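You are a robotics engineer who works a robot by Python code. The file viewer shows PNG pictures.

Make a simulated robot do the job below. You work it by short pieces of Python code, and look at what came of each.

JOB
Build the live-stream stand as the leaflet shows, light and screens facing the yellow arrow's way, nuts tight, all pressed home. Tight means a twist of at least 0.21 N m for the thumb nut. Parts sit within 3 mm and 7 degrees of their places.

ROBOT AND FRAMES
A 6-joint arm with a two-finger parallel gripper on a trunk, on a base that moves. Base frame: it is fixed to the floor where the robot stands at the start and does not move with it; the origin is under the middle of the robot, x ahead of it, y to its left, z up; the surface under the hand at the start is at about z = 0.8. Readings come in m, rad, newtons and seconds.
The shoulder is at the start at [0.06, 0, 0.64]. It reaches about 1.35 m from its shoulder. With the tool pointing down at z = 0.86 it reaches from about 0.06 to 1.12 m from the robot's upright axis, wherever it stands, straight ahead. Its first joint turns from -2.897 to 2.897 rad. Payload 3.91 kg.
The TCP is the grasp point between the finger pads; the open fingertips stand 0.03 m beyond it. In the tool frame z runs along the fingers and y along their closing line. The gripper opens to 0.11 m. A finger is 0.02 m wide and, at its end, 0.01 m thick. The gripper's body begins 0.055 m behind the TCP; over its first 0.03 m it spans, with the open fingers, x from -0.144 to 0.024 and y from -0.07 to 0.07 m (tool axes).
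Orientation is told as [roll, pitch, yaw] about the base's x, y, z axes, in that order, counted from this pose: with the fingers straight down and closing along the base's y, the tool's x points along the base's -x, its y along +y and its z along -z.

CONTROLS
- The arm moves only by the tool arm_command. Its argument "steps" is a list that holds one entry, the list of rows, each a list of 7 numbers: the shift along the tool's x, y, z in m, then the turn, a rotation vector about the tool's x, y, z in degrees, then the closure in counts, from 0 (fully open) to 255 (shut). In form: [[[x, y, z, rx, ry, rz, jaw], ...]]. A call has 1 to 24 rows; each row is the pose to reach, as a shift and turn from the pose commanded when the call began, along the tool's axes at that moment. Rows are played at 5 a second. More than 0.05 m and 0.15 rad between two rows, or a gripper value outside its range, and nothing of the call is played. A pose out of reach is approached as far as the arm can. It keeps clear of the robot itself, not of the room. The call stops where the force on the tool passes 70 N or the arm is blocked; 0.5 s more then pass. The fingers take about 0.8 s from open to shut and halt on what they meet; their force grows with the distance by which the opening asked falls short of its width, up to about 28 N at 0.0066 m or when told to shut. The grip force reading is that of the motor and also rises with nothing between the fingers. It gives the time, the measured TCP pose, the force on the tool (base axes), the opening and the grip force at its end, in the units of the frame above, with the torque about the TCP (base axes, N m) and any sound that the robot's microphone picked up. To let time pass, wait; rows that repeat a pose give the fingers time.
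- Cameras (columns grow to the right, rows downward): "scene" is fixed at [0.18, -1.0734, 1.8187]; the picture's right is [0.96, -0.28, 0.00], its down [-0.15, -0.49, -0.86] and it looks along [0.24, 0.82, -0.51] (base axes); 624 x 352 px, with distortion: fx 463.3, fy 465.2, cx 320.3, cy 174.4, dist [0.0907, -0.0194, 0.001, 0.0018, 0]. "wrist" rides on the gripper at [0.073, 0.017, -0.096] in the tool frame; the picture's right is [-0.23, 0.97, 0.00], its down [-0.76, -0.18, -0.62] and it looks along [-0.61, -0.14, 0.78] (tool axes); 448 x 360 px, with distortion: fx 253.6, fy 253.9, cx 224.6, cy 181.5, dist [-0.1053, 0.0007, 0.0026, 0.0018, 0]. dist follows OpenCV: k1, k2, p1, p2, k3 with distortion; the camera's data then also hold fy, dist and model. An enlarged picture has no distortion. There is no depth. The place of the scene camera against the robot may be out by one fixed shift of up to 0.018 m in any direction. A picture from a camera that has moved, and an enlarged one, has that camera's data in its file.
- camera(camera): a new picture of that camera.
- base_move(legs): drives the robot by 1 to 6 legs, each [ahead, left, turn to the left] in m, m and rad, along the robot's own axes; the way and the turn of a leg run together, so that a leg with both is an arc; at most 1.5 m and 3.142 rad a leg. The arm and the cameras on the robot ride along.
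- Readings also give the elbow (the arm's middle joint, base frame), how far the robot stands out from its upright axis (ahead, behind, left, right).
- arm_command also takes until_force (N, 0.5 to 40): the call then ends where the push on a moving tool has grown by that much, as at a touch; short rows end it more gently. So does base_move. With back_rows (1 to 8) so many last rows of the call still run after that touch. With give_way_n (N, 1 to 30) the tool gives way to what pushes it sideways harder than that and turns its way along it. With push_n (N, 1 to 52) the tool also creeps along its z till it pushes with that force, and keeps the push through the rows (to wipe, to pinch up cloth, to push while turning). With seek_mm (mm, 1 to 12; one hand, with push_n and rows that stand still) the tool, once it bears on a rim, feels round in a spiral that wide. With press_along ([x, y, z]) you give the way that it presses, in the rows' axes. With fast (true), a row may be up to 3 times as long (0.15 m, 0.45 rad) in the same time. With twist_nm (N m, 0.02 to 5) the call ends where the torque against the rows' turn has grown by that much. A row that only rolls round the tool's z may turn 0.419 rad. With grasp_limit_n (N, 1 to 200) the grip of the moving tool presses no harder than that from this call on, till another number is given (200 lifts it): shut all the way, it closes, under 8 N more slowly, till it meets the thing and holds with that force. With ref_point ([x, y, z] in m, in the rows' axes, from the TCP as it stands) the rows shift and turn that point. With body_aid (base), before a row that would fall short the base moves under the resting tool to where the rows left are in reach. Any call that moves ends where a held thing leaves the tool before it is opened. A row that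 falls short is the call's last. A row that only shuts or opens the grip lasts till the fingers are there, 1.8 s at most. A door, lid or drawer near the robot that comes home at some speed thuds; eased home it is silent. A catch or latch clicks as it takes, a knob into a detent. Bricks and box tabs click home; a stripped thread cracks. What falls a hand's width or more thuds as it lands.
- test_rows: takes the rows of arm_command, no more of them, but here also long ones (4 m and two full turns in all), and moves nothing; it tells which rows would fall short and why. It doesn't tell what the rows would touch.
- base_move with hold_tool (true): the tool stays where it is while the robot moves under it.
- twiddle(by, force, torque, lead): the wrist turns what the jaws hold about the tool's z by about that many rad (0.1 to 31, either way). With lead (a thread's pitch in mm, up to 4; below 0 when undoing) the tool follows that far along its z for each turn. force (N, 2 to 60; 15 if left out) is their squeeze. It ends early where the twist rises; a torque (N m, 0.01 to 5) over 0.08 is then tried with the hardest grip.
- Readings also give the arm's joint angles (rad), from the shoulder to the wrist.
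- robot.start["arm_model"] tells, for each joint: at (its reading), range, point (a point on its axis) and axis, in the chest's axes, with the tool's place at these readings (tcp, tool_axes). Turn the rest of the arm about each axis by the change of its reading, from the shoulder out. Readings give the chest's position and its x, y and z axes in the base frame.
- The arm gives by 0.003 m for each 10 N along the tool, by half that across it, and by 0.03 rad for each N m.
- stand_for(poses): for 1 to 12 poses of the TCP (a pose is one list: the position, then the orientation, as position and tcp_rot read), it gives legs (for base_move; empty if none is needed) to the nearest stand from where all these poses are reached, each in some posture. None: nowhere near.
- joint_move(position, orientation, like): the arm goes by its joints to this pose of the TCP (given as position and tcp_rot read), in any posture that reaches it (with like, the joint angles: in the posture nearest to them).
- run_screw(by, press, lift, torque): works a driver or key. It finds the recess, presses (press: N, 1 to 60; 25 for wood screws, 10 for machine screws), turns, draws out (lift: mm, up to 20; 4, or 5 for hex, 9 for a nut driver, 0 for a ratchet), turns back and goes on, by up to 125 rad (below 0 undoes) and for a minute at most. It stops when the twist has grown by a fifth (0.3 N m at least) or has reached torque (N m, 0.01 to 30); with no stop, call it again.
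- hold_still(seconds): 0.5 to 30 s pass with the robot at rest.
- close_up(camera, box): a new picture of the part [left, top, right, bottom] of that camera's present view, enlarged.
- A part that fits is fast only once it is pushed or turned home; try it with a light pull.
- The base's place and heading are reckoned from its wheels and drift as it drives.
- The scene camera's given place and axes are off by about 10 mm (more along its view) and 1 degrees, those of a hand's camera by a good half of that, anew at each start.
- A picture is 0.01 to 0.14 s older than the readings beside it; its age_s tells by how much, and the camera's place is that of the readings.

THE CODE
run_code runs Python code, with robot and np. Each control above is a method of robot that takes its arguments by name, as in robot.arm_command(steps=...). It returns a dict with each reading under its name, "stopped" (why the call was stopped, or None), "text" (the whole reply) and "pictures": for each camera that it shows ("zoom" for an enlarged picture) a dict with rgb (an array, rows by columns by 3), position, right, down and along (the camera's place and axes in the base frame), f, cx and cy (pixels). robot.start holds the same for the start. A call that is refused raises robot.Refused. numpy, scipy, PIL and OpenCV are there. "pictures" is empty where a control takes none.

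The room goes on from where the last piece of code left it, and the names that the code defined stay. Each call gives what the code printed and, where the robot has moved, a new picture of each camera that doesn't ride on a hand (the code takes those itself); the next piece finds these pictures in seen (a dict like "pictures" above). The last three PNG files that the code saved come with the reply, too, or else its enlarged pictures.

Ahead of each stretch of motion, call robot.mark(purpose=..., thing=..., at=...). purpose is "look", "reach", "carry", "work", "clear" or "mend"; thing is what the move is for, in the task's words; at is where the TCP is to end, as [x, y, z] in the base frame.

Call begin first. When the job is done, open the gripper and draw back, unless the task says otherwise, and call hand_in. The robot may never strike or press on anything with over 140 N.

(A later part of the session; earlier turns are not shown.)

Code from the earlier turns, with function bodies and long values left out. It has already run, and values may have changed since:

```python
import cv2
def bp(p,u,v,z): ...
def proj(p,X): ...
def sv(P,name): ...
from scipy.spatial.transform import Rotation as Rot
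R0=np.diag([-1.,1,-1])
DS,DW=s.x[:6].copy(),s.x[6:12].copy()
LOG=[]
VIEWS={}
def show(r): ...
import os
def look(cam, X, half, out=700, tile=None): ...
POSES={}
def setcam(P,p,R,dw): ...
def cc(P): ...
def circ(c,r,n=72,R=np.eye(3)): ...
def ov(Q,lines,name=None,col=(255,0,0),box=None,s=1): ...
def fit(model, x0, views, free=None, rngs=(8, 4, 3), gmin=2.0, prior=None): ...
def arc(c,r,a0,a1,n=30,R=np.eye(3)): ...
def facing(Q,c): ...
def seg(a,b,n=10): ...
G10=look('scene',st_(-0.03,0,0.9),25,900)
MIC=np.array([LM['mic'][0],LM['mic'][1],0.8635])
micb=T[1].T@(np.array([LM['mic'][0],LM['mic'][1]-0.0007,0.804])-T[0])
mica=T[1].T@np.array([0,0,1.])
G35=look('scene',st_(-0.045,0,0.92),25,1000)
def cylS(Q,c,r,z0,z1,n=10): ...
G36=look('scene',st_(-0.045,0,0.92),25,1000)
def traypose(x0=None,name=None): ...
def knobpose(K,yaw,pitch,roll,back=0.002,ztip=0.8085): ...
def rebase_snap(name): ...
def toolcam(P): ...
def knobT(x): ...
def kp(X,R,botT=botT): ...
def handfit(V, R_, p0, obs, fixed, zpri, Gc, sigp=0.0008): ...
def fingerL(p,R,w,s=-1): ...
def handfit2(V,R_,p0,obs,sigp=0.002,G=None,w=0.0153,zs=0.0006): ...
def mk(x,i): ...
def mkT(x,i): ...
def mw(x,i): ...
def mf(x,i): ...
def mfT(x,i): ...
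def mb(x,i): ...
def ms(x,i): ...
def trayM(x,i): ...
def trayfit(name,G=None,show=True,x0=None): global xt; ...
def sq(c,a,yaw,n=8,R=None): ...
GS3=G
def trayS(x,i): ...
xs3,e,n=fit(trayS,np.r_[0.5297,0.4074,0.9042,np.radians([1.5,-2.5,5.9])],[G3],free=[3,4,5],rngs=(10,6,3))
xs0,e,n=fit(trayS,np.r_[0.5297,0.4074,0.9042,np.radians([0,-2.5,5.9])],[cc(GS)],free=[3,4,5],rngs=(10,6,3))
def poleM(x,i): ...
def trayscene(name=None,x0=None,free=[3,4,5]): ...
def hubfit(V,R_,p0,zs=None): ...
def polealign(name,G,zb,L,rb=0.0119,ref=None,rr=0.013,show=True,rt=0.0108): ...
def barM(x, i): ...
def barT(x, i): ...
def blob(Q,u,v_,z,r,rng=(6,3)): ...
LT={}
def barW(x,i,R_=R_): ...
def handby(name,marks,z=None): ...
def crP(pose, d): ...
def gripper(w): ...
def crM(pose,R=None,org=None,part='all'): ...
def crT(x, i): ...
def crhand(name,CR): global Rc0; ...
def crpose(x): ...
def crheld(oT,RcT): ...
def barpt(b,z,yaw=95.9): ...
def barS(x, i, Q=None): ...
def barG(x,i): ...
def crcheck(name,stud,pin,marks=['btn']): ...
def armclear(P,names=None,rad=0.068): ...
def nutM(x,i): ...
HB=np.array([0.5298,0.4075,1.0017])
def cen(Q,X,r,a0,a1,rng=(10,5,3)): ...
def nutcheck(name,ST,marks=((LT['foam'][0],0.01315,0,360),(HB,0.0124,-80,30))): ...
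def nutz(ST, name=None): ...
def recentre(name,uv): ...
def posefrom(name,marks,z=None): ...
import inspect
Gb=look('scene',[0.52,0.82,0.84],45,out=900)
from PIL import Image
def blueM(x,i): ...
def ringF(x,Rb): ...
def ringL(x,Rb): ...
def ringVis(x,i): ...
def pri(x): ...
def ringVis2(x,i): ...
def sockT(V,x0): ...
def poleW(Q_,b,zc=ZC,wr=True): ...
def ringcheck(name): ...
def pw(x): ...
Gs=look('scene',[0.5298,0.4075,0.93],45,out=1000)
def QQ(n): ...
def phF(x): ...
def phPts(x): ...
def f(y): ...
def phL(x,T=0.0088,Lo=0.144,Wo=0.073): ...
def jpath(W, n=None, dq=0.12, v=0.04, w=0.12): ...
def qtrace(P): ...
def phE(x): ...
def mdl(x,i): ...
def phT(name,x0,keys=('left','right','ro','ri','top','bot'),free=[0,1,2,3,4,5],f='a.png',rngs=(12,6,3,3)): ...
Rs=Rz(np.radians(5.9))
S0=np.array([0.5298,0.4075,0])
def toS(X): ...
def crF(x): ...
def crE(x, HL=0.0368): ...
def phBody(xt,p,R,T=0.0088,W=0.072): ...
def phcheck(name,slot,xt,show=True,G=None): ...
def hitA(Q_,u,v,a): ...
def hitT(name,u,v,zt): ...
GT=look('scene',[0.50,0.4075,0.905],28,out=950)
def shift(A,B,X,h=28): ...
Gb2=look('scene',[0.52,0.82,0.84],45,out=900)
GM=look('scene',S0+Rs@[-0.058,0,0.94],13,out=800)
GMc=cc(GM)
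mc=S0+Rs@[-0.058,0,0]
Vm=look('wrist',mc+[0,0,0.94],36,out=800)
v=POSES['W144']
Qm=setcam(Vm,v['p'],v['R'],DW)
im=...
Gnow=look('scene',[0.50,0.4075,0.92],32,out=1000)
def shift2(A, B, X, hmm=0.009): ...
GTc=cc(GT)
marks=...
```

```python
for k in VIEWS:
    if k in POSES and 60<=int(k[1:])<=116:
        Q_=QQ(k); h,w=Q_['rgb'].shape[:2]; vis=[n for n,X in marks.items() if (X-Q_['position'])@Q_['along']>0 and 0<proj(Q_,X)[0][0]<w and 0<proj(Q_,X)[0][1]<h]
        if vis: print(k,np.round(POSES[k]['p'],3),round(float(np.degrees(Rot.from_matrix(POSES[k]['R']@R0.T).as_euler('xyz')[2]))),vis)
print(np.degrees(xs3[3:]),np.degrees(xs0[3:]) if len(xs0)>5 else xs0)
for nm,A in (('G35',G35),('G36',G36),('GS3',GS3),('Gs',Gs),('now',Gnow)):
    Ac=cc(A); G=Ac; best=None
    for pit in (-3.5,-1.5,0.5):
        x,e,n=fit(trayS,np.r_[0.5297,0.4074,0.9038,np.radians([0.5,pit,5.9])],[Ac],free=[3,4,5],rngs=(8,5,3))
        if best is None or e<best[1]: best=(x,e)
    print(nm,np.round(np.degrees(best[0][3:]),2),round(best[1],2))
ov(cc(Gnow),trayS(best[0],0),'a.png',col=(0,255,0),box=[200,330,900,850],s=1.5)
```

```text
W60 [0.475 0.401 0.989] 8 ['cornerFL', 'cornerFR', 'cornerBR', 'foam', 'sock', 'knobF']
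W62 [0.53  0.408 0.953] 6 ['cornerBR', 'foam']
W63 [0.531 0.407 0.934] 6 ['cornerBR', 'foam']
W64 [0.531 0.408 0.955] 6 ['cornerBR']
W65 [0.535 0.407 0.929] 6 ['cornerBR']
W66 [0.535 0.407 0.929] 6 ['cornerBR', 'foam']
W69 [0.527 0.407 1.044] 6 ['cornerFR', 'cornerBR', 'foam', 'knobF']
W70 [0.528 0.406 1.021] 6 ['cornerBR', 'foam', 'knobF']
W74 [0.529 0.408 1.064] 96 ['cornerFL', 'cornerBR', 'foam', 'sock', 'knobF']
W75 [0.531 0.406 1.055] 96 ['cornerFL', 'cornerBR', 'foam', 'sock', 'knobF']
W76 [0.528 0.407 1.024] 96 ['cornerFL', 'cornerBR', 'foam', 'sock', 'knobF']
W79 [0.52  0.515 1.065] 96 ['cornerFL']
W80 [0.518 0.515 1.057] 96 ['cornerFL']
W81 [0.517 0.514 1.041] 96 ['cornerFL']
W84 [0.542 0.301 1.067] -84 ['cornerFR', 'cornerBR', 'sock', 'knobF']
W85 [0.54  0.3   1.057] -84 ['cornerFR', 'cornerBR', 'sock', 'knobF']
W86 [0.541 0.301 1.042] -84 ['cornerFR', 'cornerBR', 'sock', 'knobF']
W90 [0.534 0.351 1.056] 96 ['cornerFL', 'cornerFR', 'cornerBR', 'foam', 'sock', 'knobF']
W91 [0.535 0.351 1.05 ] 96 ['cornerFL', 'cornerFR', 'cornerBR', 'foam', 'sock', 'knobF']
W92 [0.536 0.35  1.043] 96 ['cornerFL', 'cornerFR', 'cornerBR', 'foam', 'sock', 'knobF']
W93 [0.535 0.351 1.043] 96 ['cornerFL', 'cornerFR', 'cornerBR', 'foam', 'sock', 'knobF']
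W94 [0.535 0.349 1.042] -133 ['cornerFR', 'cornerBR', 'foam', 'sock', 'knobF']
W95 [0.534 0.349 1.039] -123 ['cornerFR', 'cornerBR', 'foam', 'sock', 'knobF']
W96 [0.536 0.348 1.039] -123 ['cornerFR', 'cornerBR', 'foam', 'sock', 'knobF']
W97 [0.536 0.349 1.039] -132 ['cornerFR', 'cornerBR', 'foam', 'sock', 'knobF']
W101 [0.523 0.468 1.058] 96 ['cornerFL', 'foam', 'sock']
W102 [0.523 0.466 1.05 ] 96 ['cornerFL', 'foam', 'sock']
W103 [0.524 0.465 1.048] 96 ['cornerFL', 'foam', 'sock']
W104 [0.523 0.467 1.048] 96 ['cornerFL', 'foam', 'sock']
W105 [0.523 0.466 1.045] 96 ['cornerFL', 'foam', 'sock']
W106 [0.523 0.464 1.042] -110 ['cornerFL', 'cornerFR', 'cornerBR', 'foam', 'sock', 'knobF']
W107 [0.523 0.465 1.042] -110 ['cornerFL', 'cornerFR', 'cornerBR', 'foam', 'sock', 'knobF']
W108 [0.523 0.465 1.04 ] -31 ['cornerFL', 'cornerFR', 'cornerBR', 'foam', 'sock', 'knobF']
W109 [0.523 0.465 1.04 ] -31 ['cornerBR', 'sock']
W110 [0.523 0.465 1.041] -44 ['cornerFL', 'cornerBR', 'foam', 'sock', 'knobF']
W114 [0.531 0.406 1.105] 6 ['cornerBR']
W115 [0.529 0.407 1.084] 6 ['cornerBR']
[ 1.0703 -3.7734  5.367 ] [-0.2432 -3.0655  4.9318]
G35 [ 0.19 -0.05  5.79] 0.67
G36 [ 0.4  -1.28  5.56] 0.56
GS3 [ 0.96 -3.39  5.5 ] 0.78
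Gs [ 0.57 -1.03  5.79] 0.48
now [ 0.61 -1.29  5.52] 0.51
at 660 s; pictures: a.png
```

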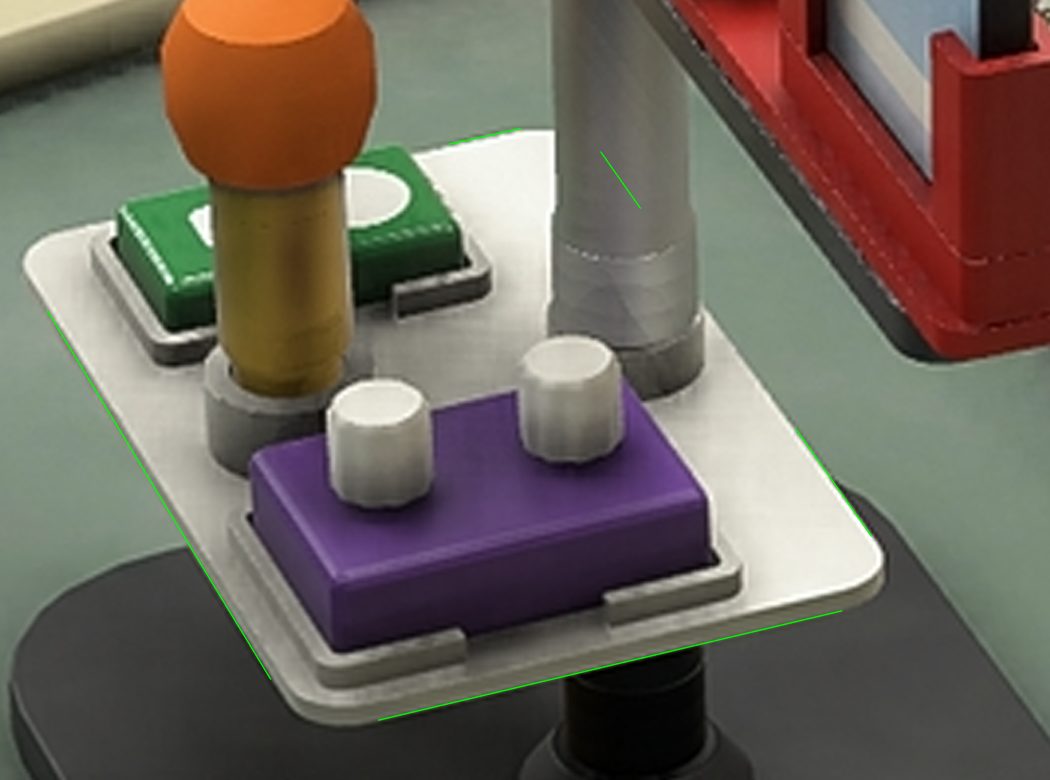

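```python
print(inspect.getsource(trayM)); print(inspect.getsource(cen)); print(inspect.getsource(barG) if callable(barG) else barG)
def cfit(Q_,X,r_,a0=0,a1=360,rngs=(14,7,3)):
    x,e,n=fit(lambda x,i:[arc([x[0],x[1],X[2]],r_,a0,a1,48)],np.array(X[:2]),[Q_],rngs=rngs); return x,e
for k in ('W60','W69','W70','W74','W75','W76','W90','W91','W92','W93','W95','W101','W103','W105','W106','W108','W110'):
    Q_=QQ(k); s=k+' '
    try:
        xf_,e=cfit(Q_,LT['foam'][0],LT['foam'][1]); s+='foam %s %.2f '%(np.round((xf_-LT['foam'][0][:2])*1000,1),e)
        xb_,e=cfit(Q_,LT['btn'][0],LT['btn'][1]); s+='btn %s %.2f '%(np.round((xb_-LT['btn'][0][:2])*1000,1),e)
        s+='diff %s'%np.round((xf_-LT['foam'][0][:2]-xb_+LT['btn'][0][:2])*1000,1)
    except Exception as ex_: s+=' fail'
    print(s)
```

```text
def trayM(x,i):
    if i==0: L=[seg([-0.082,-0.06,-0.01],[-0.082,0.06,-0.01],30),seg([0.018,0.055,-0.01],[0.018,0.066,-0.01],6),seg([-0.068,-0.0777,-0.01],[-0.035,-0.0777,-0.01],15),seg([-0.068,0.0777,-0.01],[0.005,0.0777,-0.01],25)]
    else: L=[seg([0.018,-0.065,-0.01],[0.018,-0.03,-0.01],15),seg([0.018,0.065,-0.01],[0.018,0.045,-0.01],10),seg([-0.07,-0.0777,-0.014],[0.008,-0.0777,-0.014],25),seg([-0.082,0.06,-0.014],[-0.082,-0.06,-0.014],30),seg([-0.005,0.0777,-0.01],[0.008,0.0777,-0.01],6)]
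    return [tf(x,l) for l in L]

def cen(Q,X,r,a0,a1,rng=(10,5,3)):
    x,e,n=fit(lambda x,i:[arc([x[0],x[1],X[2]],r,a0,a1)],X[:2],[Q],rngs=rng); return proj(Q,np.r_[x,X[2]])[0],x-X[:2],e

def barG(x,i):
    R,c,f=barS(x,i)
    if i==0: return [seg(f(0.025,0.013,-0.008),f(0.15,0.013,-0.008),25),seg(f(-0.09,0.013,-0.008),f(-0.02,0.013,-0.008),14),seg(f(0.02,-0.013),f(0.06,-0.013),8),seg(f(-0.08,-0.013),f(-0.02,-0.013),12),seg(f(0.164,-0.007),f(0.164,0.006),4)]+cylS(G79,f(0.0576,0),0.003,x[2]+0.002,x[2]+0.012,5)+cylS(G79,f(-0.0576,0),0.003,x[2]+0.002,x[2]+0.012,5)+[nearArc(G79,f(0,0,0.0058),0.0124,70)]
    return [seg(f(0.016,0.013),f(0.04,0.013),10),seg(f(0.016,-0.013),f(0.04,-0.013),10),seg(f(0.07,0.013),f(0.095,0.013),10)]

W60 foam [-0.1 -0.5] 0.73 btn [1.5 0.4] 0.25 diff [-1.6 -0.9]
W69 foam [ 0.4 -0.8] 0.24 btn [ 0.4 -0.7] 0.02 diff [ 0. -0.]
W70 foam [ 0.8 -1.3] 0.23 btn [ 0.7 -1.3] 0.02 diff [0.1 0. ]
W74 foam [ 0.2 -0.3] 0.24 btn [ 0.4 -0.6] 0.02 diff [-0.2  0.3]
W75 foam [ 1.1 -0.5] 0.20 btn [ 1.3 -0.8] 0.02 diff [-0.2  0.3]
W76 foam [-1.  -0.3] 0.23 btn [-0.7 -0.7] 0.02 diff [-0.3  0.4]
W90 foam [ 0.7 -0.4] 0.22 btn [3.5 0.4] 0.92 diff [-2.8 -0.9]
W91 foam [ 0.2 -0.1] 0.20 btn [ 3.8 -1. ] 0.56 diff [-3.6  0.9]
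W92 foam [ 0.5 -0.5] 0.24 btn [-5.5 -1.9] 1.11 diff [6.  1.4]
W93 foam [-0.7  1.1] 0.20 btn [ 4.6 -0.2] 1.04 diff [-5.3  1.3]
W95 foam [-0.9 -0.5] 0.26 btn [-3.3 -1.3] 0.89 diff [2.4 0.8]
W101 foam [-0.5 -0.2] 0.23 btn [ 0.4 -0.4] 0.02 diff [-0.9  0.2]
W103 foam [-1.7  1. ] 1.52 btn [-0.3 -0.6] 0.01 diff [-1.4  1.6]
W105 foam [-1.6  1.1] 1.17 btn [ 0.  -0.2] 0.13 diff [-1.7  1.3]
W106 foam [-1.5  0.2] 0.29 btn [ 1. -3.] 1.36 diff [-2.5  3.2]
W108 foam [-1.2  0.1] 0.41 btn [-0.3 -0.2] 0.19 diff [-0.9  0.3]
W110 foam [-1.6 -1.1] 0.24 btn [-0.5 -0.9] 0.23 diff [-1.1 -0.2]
at 660 s; pictures: none, as the robot has not moved
```

```python
Q74_=QQ('W74')
sv(VIEWS['W74'],'a.png'); sv(VIEWS['W91'],'b.png'); sv(VIEWS['W95'],'c.png')
print({k:POSES[k].keys() for k in ['W91']})
print({k:(VIEWS[k].get('t'),VIEWS[k].get('age_s')) for k in ['W74','W91']}, VIEWS['W91'].keys())
```

```text
{'W91': dict_keys(['p', 'R', 'sig', 'cmd', 'm', 'tc', 'camkey'])}
{'W74': (None, None), 'W91': (None, None)} dict_keys(['position', 'right', 'down', 'along', 'f', 'cx', 'cy', 'rgb'])
at 660 s; pictures: a.png, b.png, c.png
```

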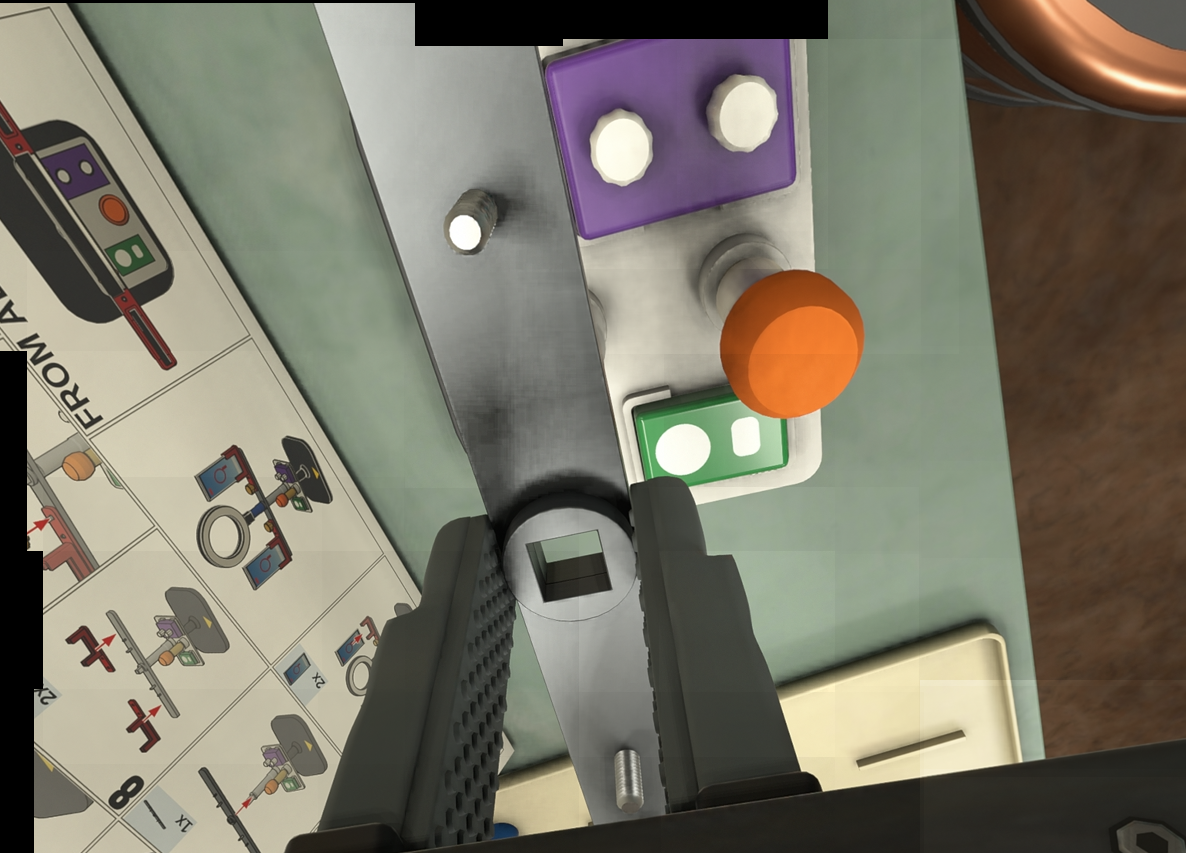

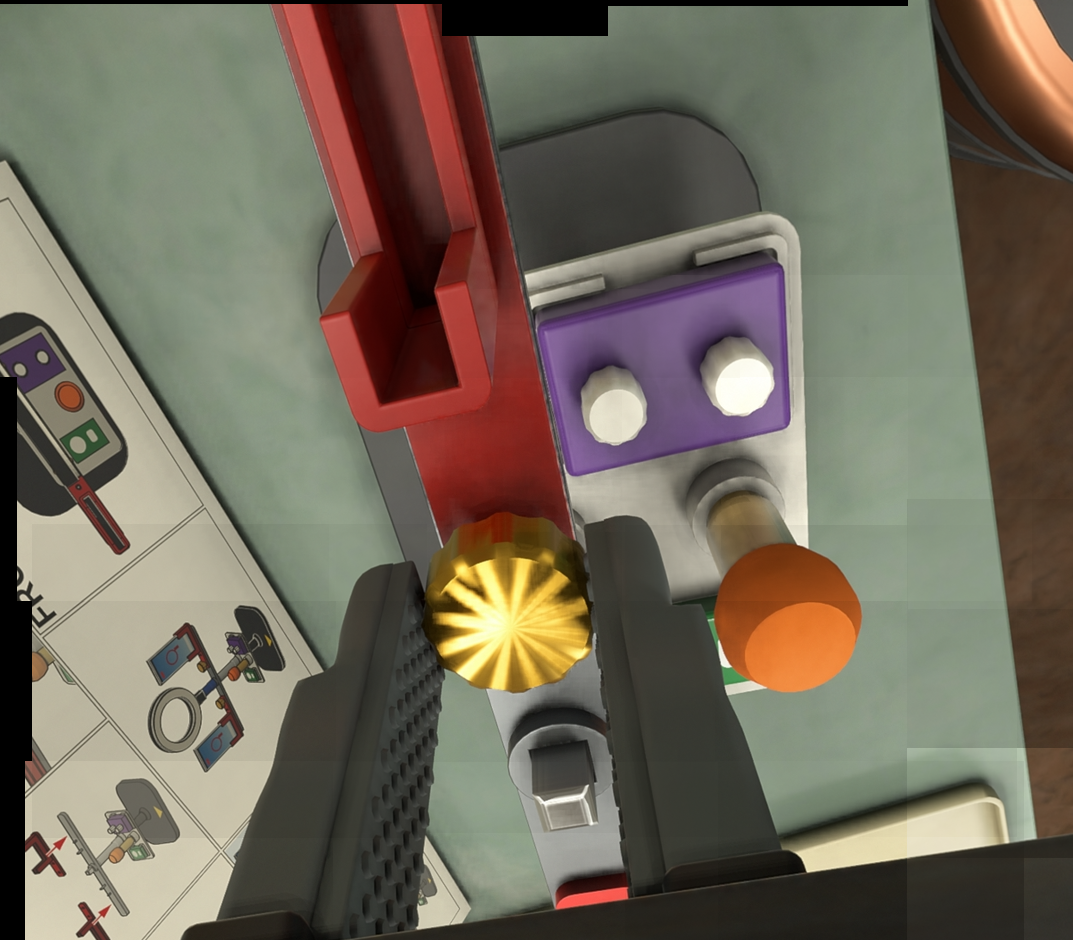

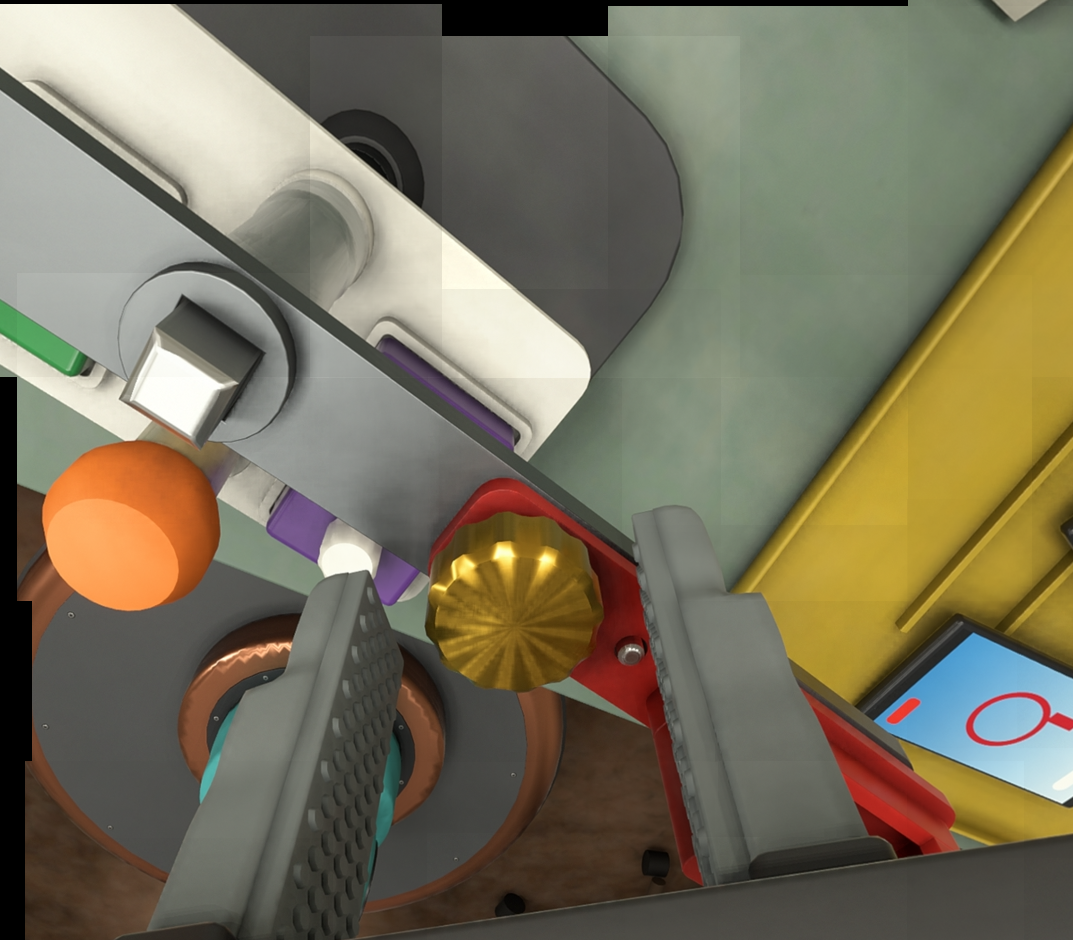

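```python
def orangeTop(Q_,X):
    # fit the foam's flat top by its rim
    return cfit(Q_,X,LT['foam'][1],rngs=(10,5,3))
rows=[]
for k in ('W76','W90','W91','W92','W93','W94','W95','W96','W97','W101','W102','W103','W104','W105','W106','W107','W108','W110'):
    Q_=QQ(k); h,w=Q_['rgb'].shape[:2]; u=proj(Q_,HB)[0]
    if not(0<u[0]<w and 0<u[1]<h): print(k,'hub out'); continue
    a=facing(Q_,HB)
    xh,eh=cfit(Q_,HB,0.0124,a-100,a+100,rngs=(8,4,3)); xf_,ef=orangeTop(Q_,LT['foam'][0]+np.r_[xh-HB[:2],0])
    d=(np.r_[xf_-xh,0]@Rs)*1000; print(k,'foam-hub a,b',np.round(d[:2],2),round(eh,2),round(ef,2))
    im=ov(Q_,[circ([*xh,HB[2]],0.0124),circ([*xf_,0.9757],LT['foam'][1])],None,col=(0,255,0)); rows.append(cv2.resize(im,(430,376)))
while len(rows)%4: rows.append(rows[0]*0)
Image.fromarray(np.vstack([np.hstack(rows[i:i+4]) for i in range(0,len(rows),4)])).save('a.png')
```

```text
W76 foam-hub a,b [-58.82  -0.72] 0.39 0.25
W90 foam-hub a,b [-58.84  -0.95] 0.2 0.24
W91 foam-hub a,b [-58.91  -0.91] 0.28 0.25
W92 foam-hub a,b [-58.85  -0.82] 0.27 0.24
W93 foam-hub a,b [-58.94  -0.85] 0.28 0.22
W94 foam-hub a,b [-58.16  -0.54] 0.37 0.25
W95 foam-hub a,b [-58.73  -0.44] 0.45 0.26
W96 foam-hub a,b [-58.76  -0.36] 0.44 0.38
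W97 foam-hub a,b [-58.63  -0.61] 0.33 0.28
W101 foam-hub a,b [-59.53  -0.58] 0.63 0.23
W102 foam-hub a,b [-59.31  -0.71] 0.71 0.37
W103 foam-hub a,b [-59.62  -0.59] 0.45 0.14
W104 foam-hub a,b [-59.66  -0.45] 0.28 0.22
W105 foam-hub a,b [-59.56  -0.46] 0.38 0.21
W106 foam-hub a,b [-60.37  -2.  ] 0.51 0.37
W107 foam-hub a,b [-58.99   0.42] 0.22 0.46
W108 foam-hub a,b [-60.11   0.84] 0.9 0.47
W110 foam-hub a,b [-60.84  -0.52] 2.17 0.28
at 660 s; pictures: a.png
```

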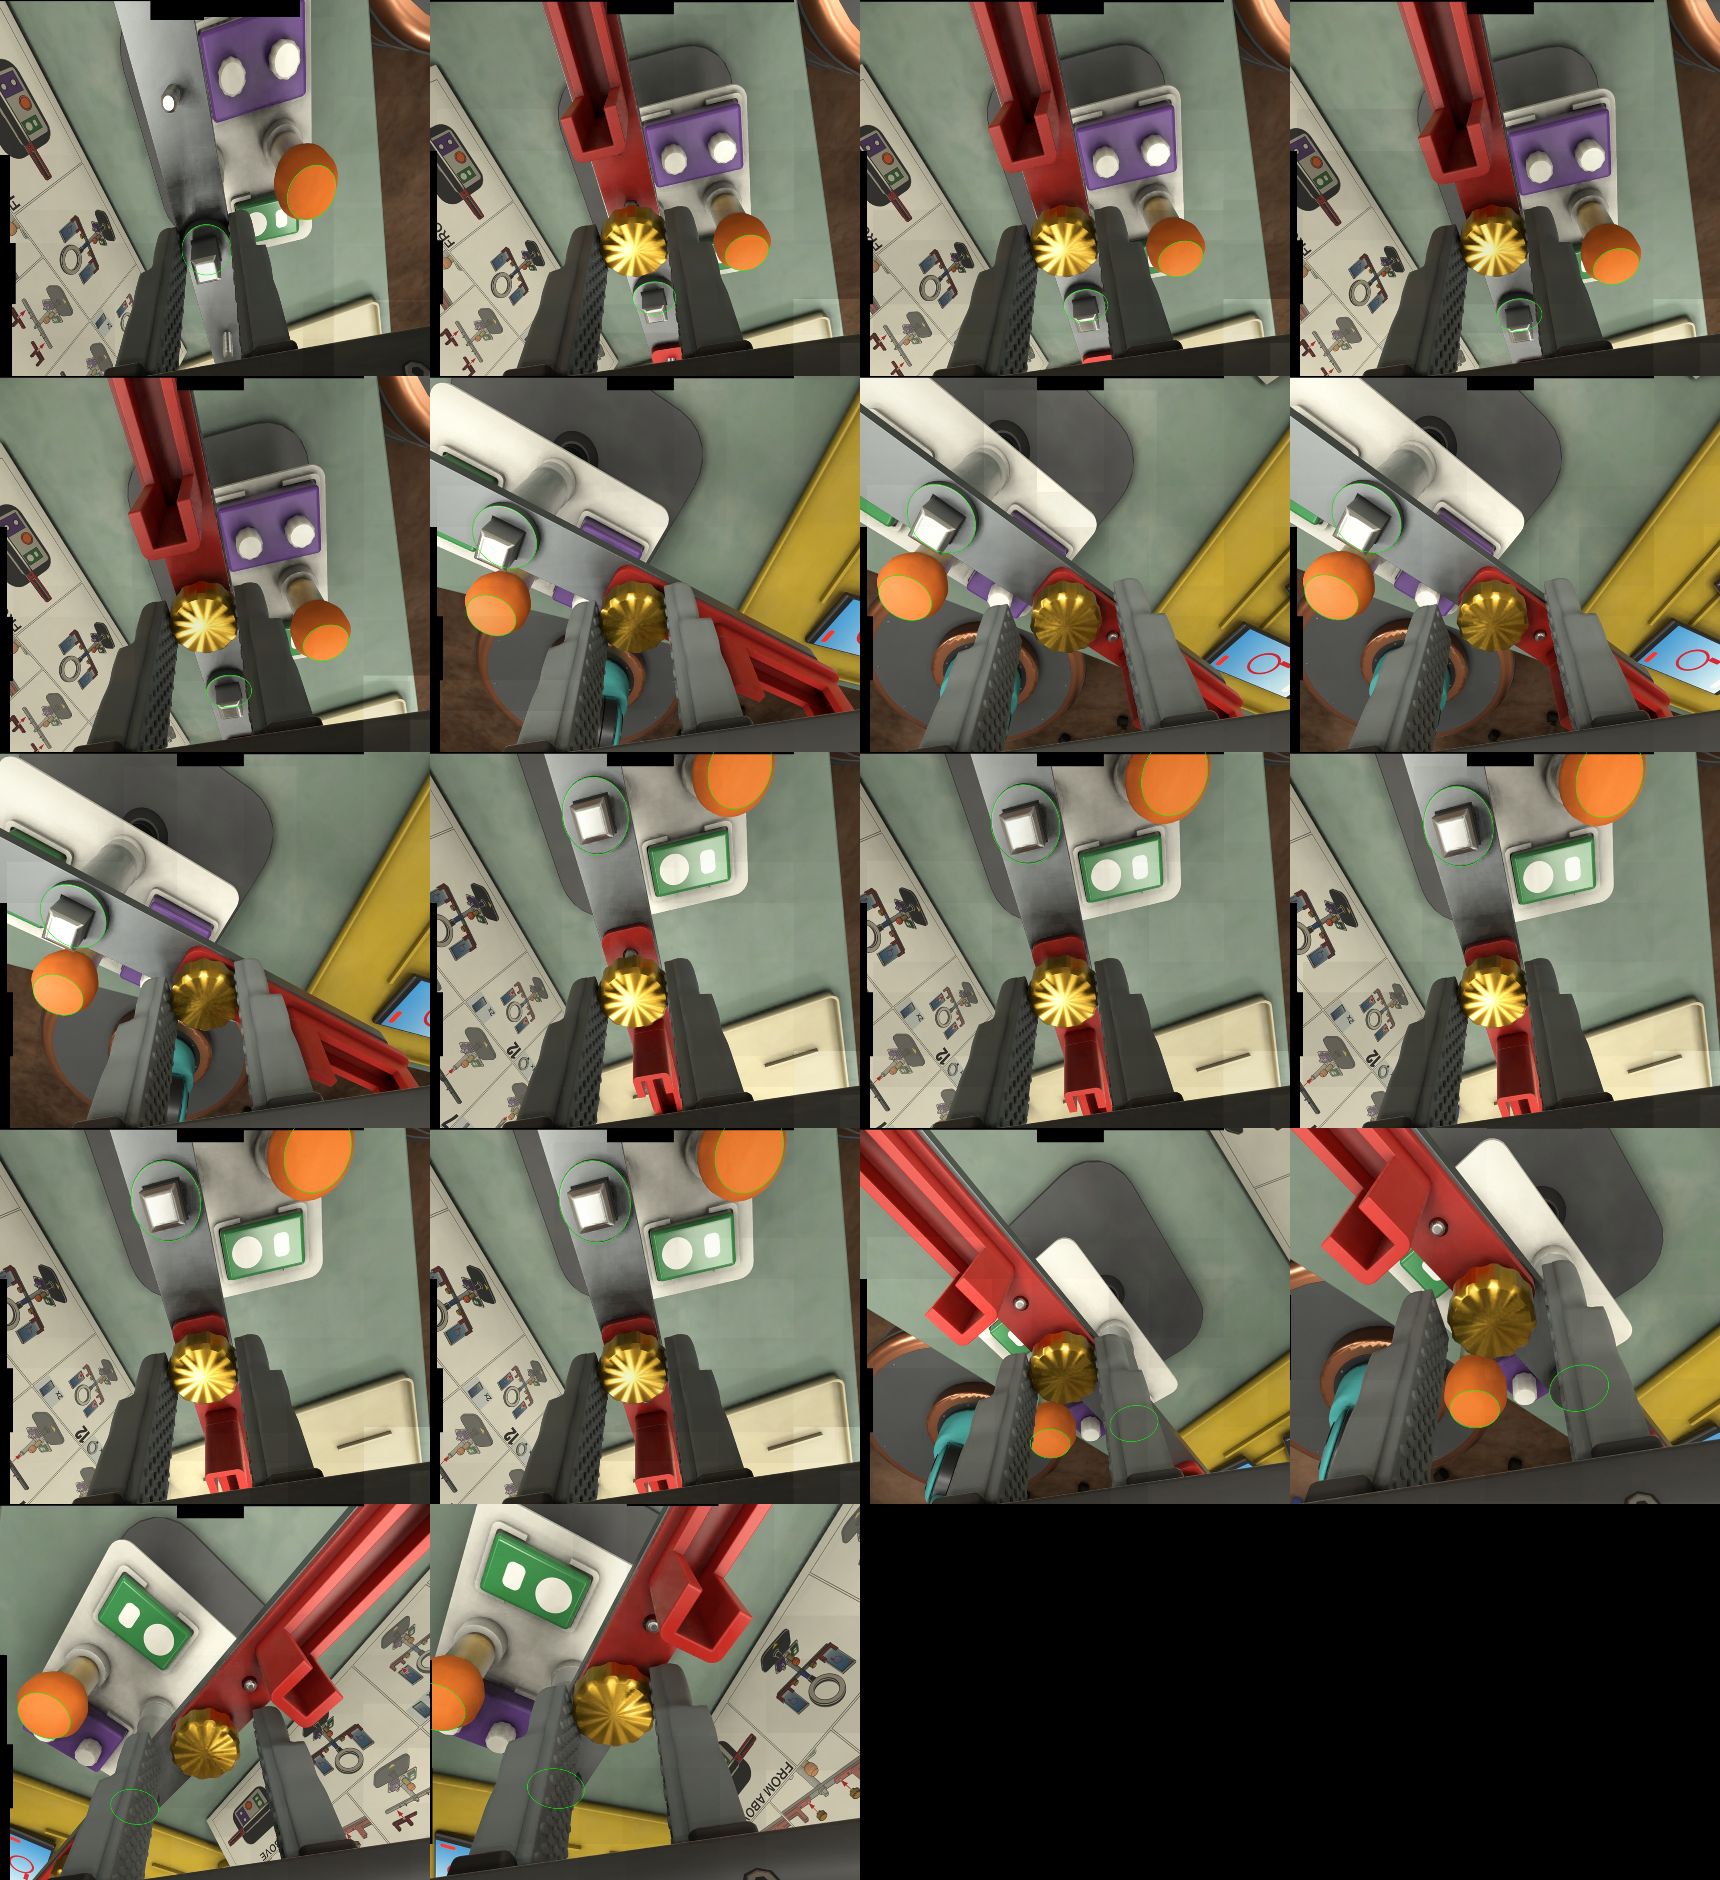

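```python
fl=sorted(f for f in os.listdir('.') if f.endswith('.png')); print(len(fl)); print(fl[:10],fl[-14:])
from collections import Counter
print(Counter(f.split('_',1)[-1] for f in fl))
```

```text
3
['a.png', 'b.png', 'c.png'] ['a.png', 'b.png', 'c.png']
Counter({'a.png': 1, 'b.png': 1, 'c.png': 1})
at 660 s; pictures: none, as the robot has not moved
```

```python
ims=[]
for nm in ('G7','G10','G11','G12','G13','G14','G15','G16','G24','G25','G26','G28','G29','G30','G31','G32','G33','G34','G35','G36','G42','G49','G55','GS3','GS_','Gx','Gm','Gs','Gnow'):
    A=globals().get(nm)
    if not(isinstance(A,dict) and 'rgb' in A and np.linalg.norm(np.array(A['position'])-[0.18,-1.07,1.82])<0.05): continue
    Ac=cc(A); h,w=A['rgb'].shape[:2]; uv=proj(Ac,np.array([marks[k] for k in('cornerFL','cornerFR','cornerBR')]))
    if uv.min()<0 or uv[:,0].max()>w or uv[:,1].max()>h: continue
    best=None
    for pit in (-3.5,-1.5,0.5):
        for ro_ in (-1.5,0.5,2.5):
            x,e,n=fit(trayS,np.r_[0.5297,0.4074,0.9038,np.radians([ro_,pit,5.9])],[Ac],free=[3,4,5],rngs=(8,5,3))
            if best is None or e<best[1]: best=(x,e)
    print(nm,np.round(np.degrees(best[0][3:]),2),round(best[1],2))
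    im=ov(Ac,trayS(best[0],0),None,col=(255,0,0)); c=proj(Ac,S0+Rs@[-0.03,0,0.905])[0]; s_=np.linalg.norm(proj(Ac,marks['cornerFL'])[0]-proj(Ac,marks['cornerBR'])[0])*0.55
    M_=np.array([[200/s_,0,200-c[0]*200/s_],[0,200/s_,170-c[1]*200/s_]]); t=cv2.warpAffine(im,M_,(400,320),flags=cv2.INTER_AREA); cv2.putText(t,nm+' %s'%np.round(np.degrees(best[0][3:5]),1),(5,20),0,0.6,(255,255,0),2); ims.append(t)
while len(ims)%4: ims.append(ims[0]*0)
Image.fromarray(np.vstack([np.hstack(ims[i:i+4]) for i in range(0,len(ims),4)])).save('a.png')
```

```text
G10 [0.18 0.45 6.09] 0.27
G11 [-2.07 -0.53  6.02] 0.44
G12 [ 4.23  0.37 10.38] 0.38
G13 [ 2.06 -3.56  8.87] 0.47
G14 [ 1.31 -2.44  8.  ] 0.42
G15 [-0.51  3.14  8.45] 1.05
G16 [0.38 0.32 5.86] 0.49
G25 [-2.91 -0.08  4.88] 0.59
G26 [-0.82 -0.33  5.86] 0.66
G28 [-0.37 -0.06  4.97] 0.47
G29 [ 1.88 -0.58  3.91] 0.38
G30 [ 1.89 -1.09  3.67] 0.76
G31 [0.01 0.07 5.69] 0.31
G32 [-0.03  0.02  5.72] 0.42
G35 [ 0.19 -0.06  5.8 ] 0.62
G36 [ 0.4  -1.3   5.55] 0.54
G42 [-2.25 -0.25  4.91] 0.4
G49 [-0.48 -0.52  3.88] 0.53
GS3 [-2.28 -1.52  4.47] 0.74
Gx [-2.07 -0.53  6.02] 0.44
Gs [ 0.59 -1.03  5.78] 0.47
Gnow [-0.97  1.48  5.55] 0.4
at 660 s; pictures: a.png
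```

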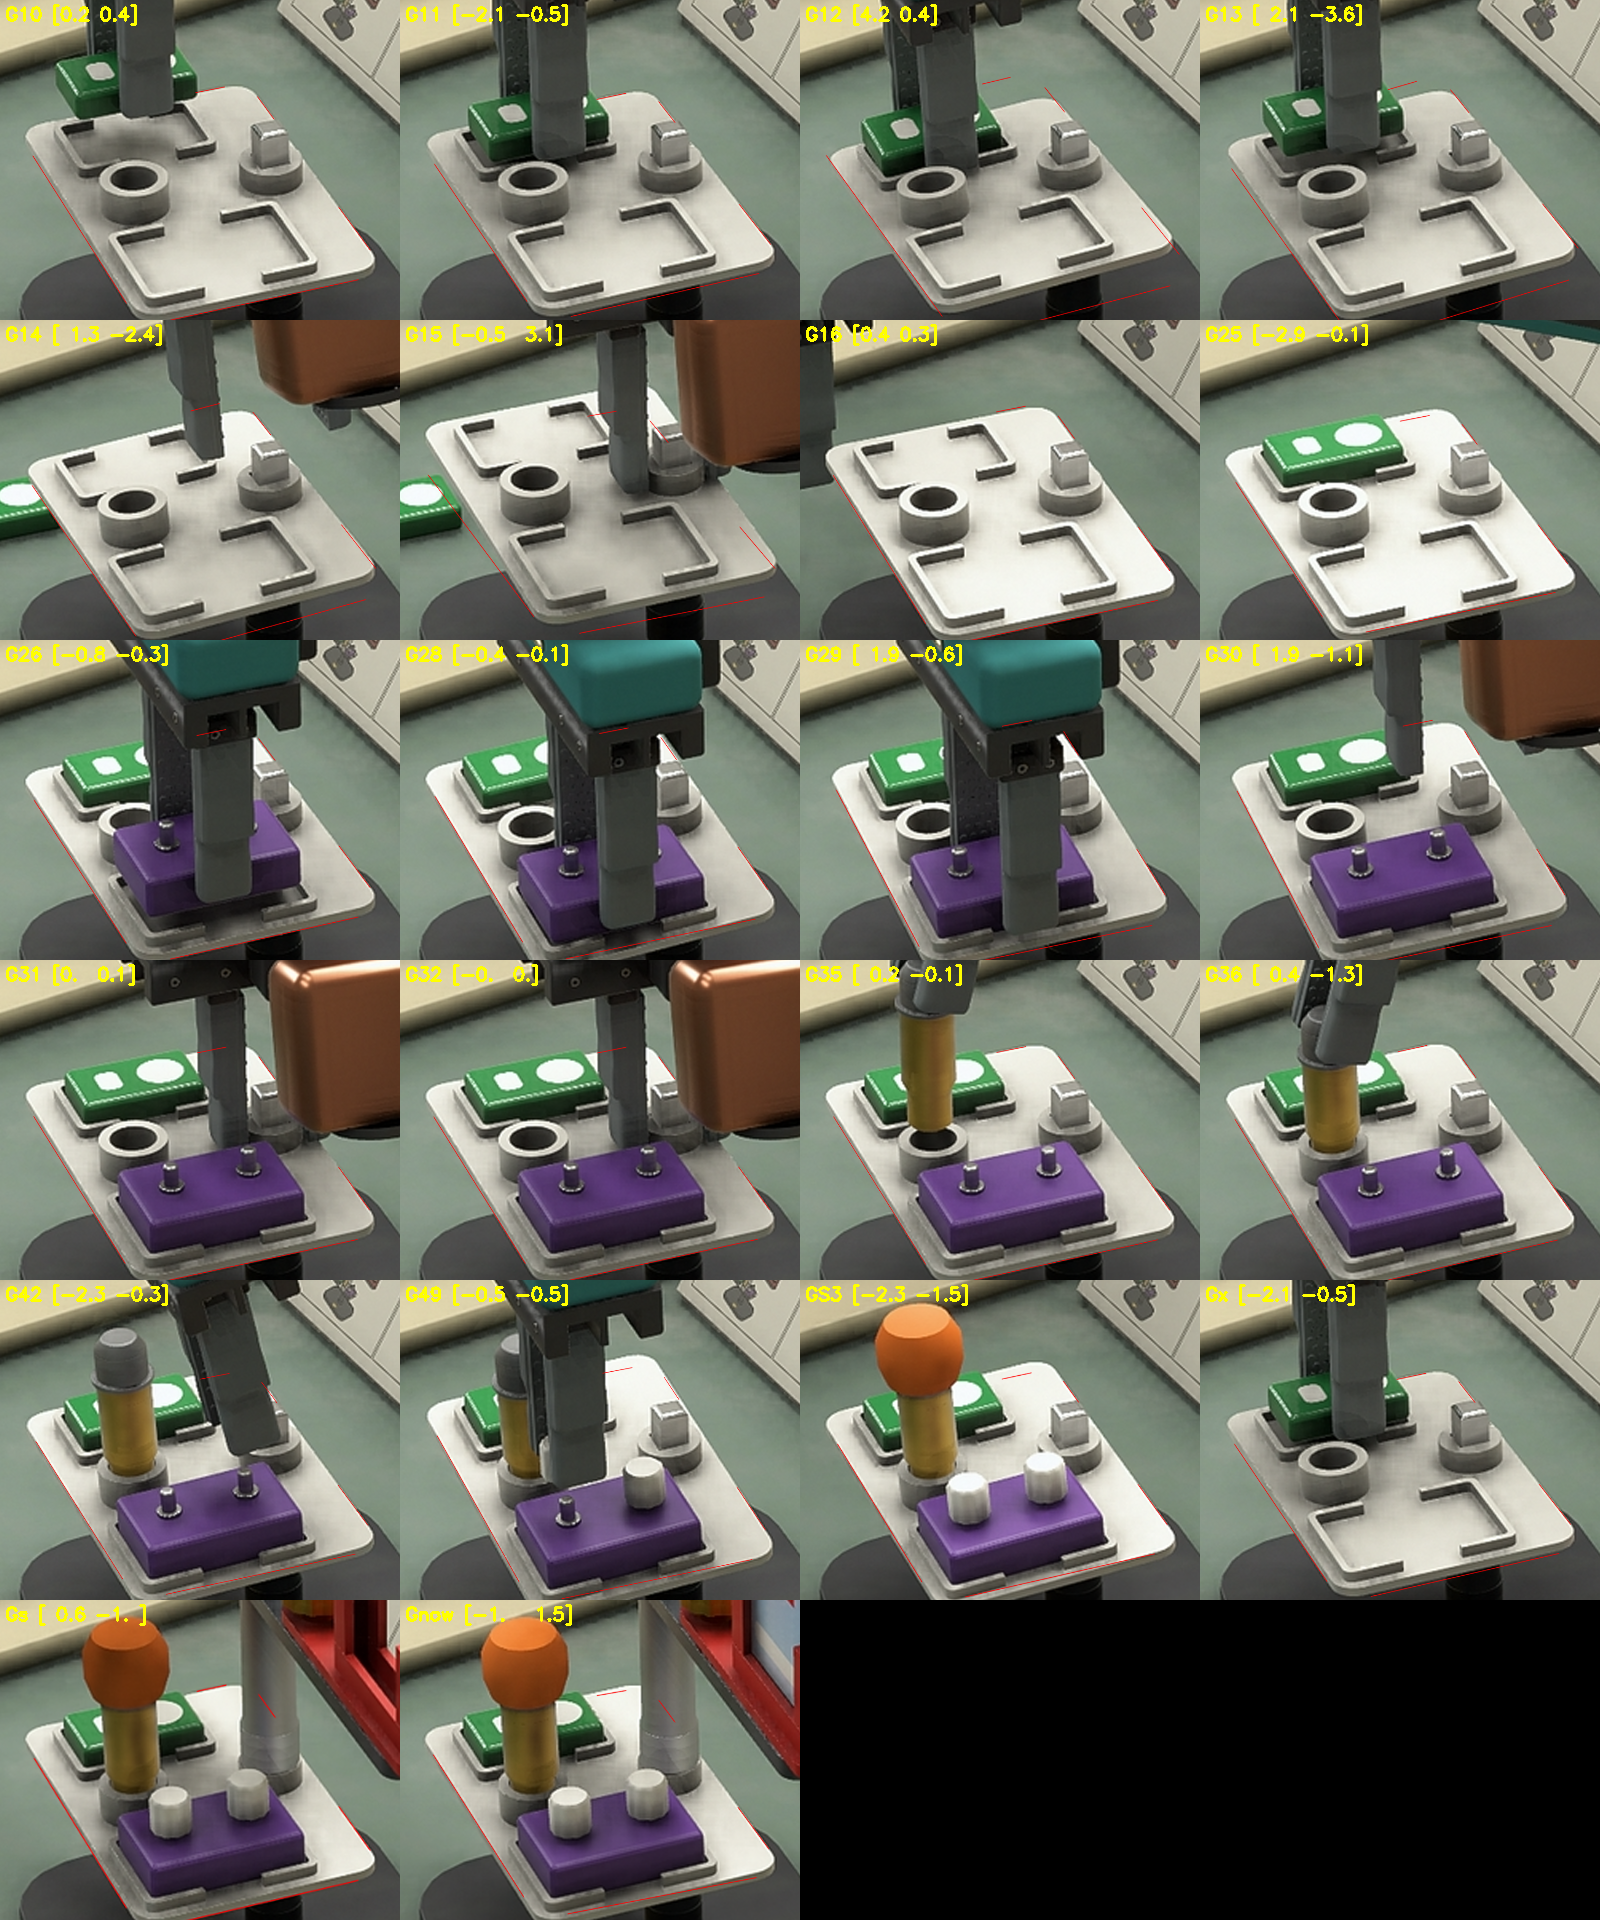

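```python
M2=dict(FL=S0+Rs@[-0.079,0.074,0.893],FR=S0+Rs@[-0.079,-0.075,0.892],BR=S0+Rs@[0.015,-0.075,0.892],BL=S0+Rs@[0.015,0.074,0.894])
im=ov(cc(Gnow),[circ(X,0.002,12) for X in M2.values()],'a.png',col=(255,0,0),box=[200,330,900,850],s=1.3)
def shift3(A,B,X,hmm=0.007):
    out=[]
    for P_,pad in ((A,0),(B,0.004)):
        Pc_=cc(P_); n=int(round((hmm+pad)/0.00005)); g=np.arange(-n,n)*0.00005; U_,V_=np.meshgrid(g,g)
        Xs_=np.array(X)+U_.reshape(-1,1)*Pc_['right']+V_.reshape(-1,1)*Pc_['down']; uv=proj(Pc_,Xs_).astype(np.float32)
        out.append(cv2.GaussianBlur(cv2.remap(P_['rgb'].astype(np.float32),uv[:,0].reshape(U_.shape),uv[:,1].reshape(U_.shape),cv2.INTER_CUBIC),(0,0),3))
    m=cv2.matchTemplate(out[1],out[0],cv2.TM_CCOEFF_NORMED); _,mx,_,l=cv2.minMaxLoc(m); k=(out[1].shape[0]-out[0].shape[0])//2
    return (np.array(l)-k)*0.05,mx
Pc_=cc(Gnow); piv=S0+[0,0,0.892]
for nm in ('G16','G32','G35','G36','Gs','Gnow','GS3'):
    B=globals()[nm]; A_=[];b_=[];inf=''
    for k,X in M2.items():
        d,mx=shift3(G10,B,X); inf+=' %s %s %.2f'%(k,np.round(d,2),mx)
        if mx<0.93: continue
        r_=(X-piv)*1000; Jm=np.column_stack([[0,0,1]]+[np.cross(Rs[:,i],r_)*np.pi/180 for i in range(3)])
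        A_+= [Pc_['right']@Jm,Pc_['down']@Jm]; b_+=list(d)
    if len(b_)>=6:
        s,res,_,_=np.linalg.lstsq(np.array(A_),np.array(b_),rcond=None); print(nm,'dz mm %.2f roll %.2f pitch %.2f yaw %.2f'%tuple(s),'res',np.round(np.sqrt(res/len(b_)),2))
    print('     ',inf)
```

```text
G16 dz mm -0.47 roll -0.15 pitch -0.04 yaw -0.08 res [0.03]
       FL [-0.1  0.4] 0.93 FR [-0.1   0.25] 0.99 BR [-0.15  0.25] 1.00 BL [0.1  0.55] 1.00
G32 dz mm 0.28 roll 0.06 pitch -0.51 yaw -0.23 res [0.04]
       FL [0.05 0.1 ] 0.98 FR [-0.4   0.35] 0.96 BR [-0.3 -0.2] 1.00 BL [4.   1.95] 0.34
G35 dz mm 0.11 roll 0.06 pitch -0.53 yaw -0.12 res [0.07]
       FL [0.  0.3] 0.98 FR [-0.25  0.6 ] 0.99 BR [-0.25 -0.15] 1.00 BL [ 0.05 -0.25] 1.00
G36 dz mm 0.15 roll 0.24 pitch -1.58 yaw -0.25 res [0.11]
       FL [0.3  1.25] 0.98 FR [-0.3   1.95] 0.97 BR [-0.25 -0.15] 1.00 BL [ 0.45 -0.75] 0.99
Gs dz mm -0.19 roll 0.34 pitch -1.12 yaw 0.13 res [0.07]
       FL [0.   1.25] 0.98 FR [0.3  1.95] 0.96 BR [0.05 0.25] 1.00 BL [-4.   -0.45] 0.73
Gnow dz mm -0.18 roll 0.34 pitch -1.25 yaw 0.04 res [0.09]
       FL [-0.25  1.3 ] 0.99 FR [0.05 2.05] 0.99 BR [-0.1   0.25] 1.00 BL [-4.   -0.55] 0.73
GS3 dz mm 0.25 roll 0.75 pitch -3.46 yaw 0.01 res [0.09]
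       FL [0.1 3.1] 0.98 FR [0. 4.] 0.91 BR [ 0.1  -0.15] 0.99 BL [-0.1 -1.8] 0.99
at 660 s; pictures: a.png
```

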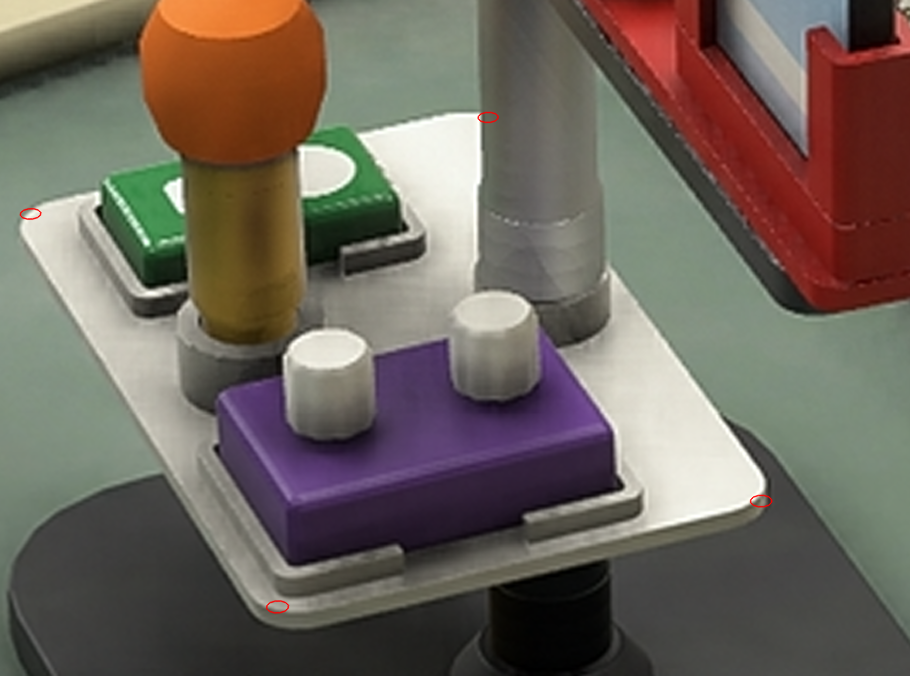

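```python
def cropW(A,X,half=0.05,res=0.0001):
    Pc_=cc(A); n=int(half/res); g=np.arange(-n,n)*res; U_,V_=np.meshgrid(g[n//2:-n//2],g)
    r_=Pc_['right']*[1,1,0]; r_/=np.linalg.norm(r_)
    Xs_=np.array(X)+U_.reshape(-1,1)*r_+V_.reshape(-1,1)*np.array([0,0,-1.]); uv=proj(Pc_,Xs_).astype(np.float32)
    im=np.ascontiguousarray(cv2.remap(A['rgb'],uv[:,0].reshape(U_.shape),uv[:,1].reshape(U_.shape),cv2.INTER_CUBIC))
    for z in np.arange(0.89,0.99,0.01):
        y=int(round((X[2]-z)/res))+n; cv2.line(im,(0,y),(40,y),(255,0,0),1); cv2.putText(im,'%.2f'%z,(2,y-3),0,0.5,(255,0,0),1)
    return im
X=S0+Rs@[-0.058,0,0.935]
Image.fromarray(np.hstack([cropW(A,X) for A in (G35,G36,Gnow)])).save('a.png'); sv(VIEWS['W35'],'b.png')
```

```text
at 660 s; pictures: a.png, b.png
```

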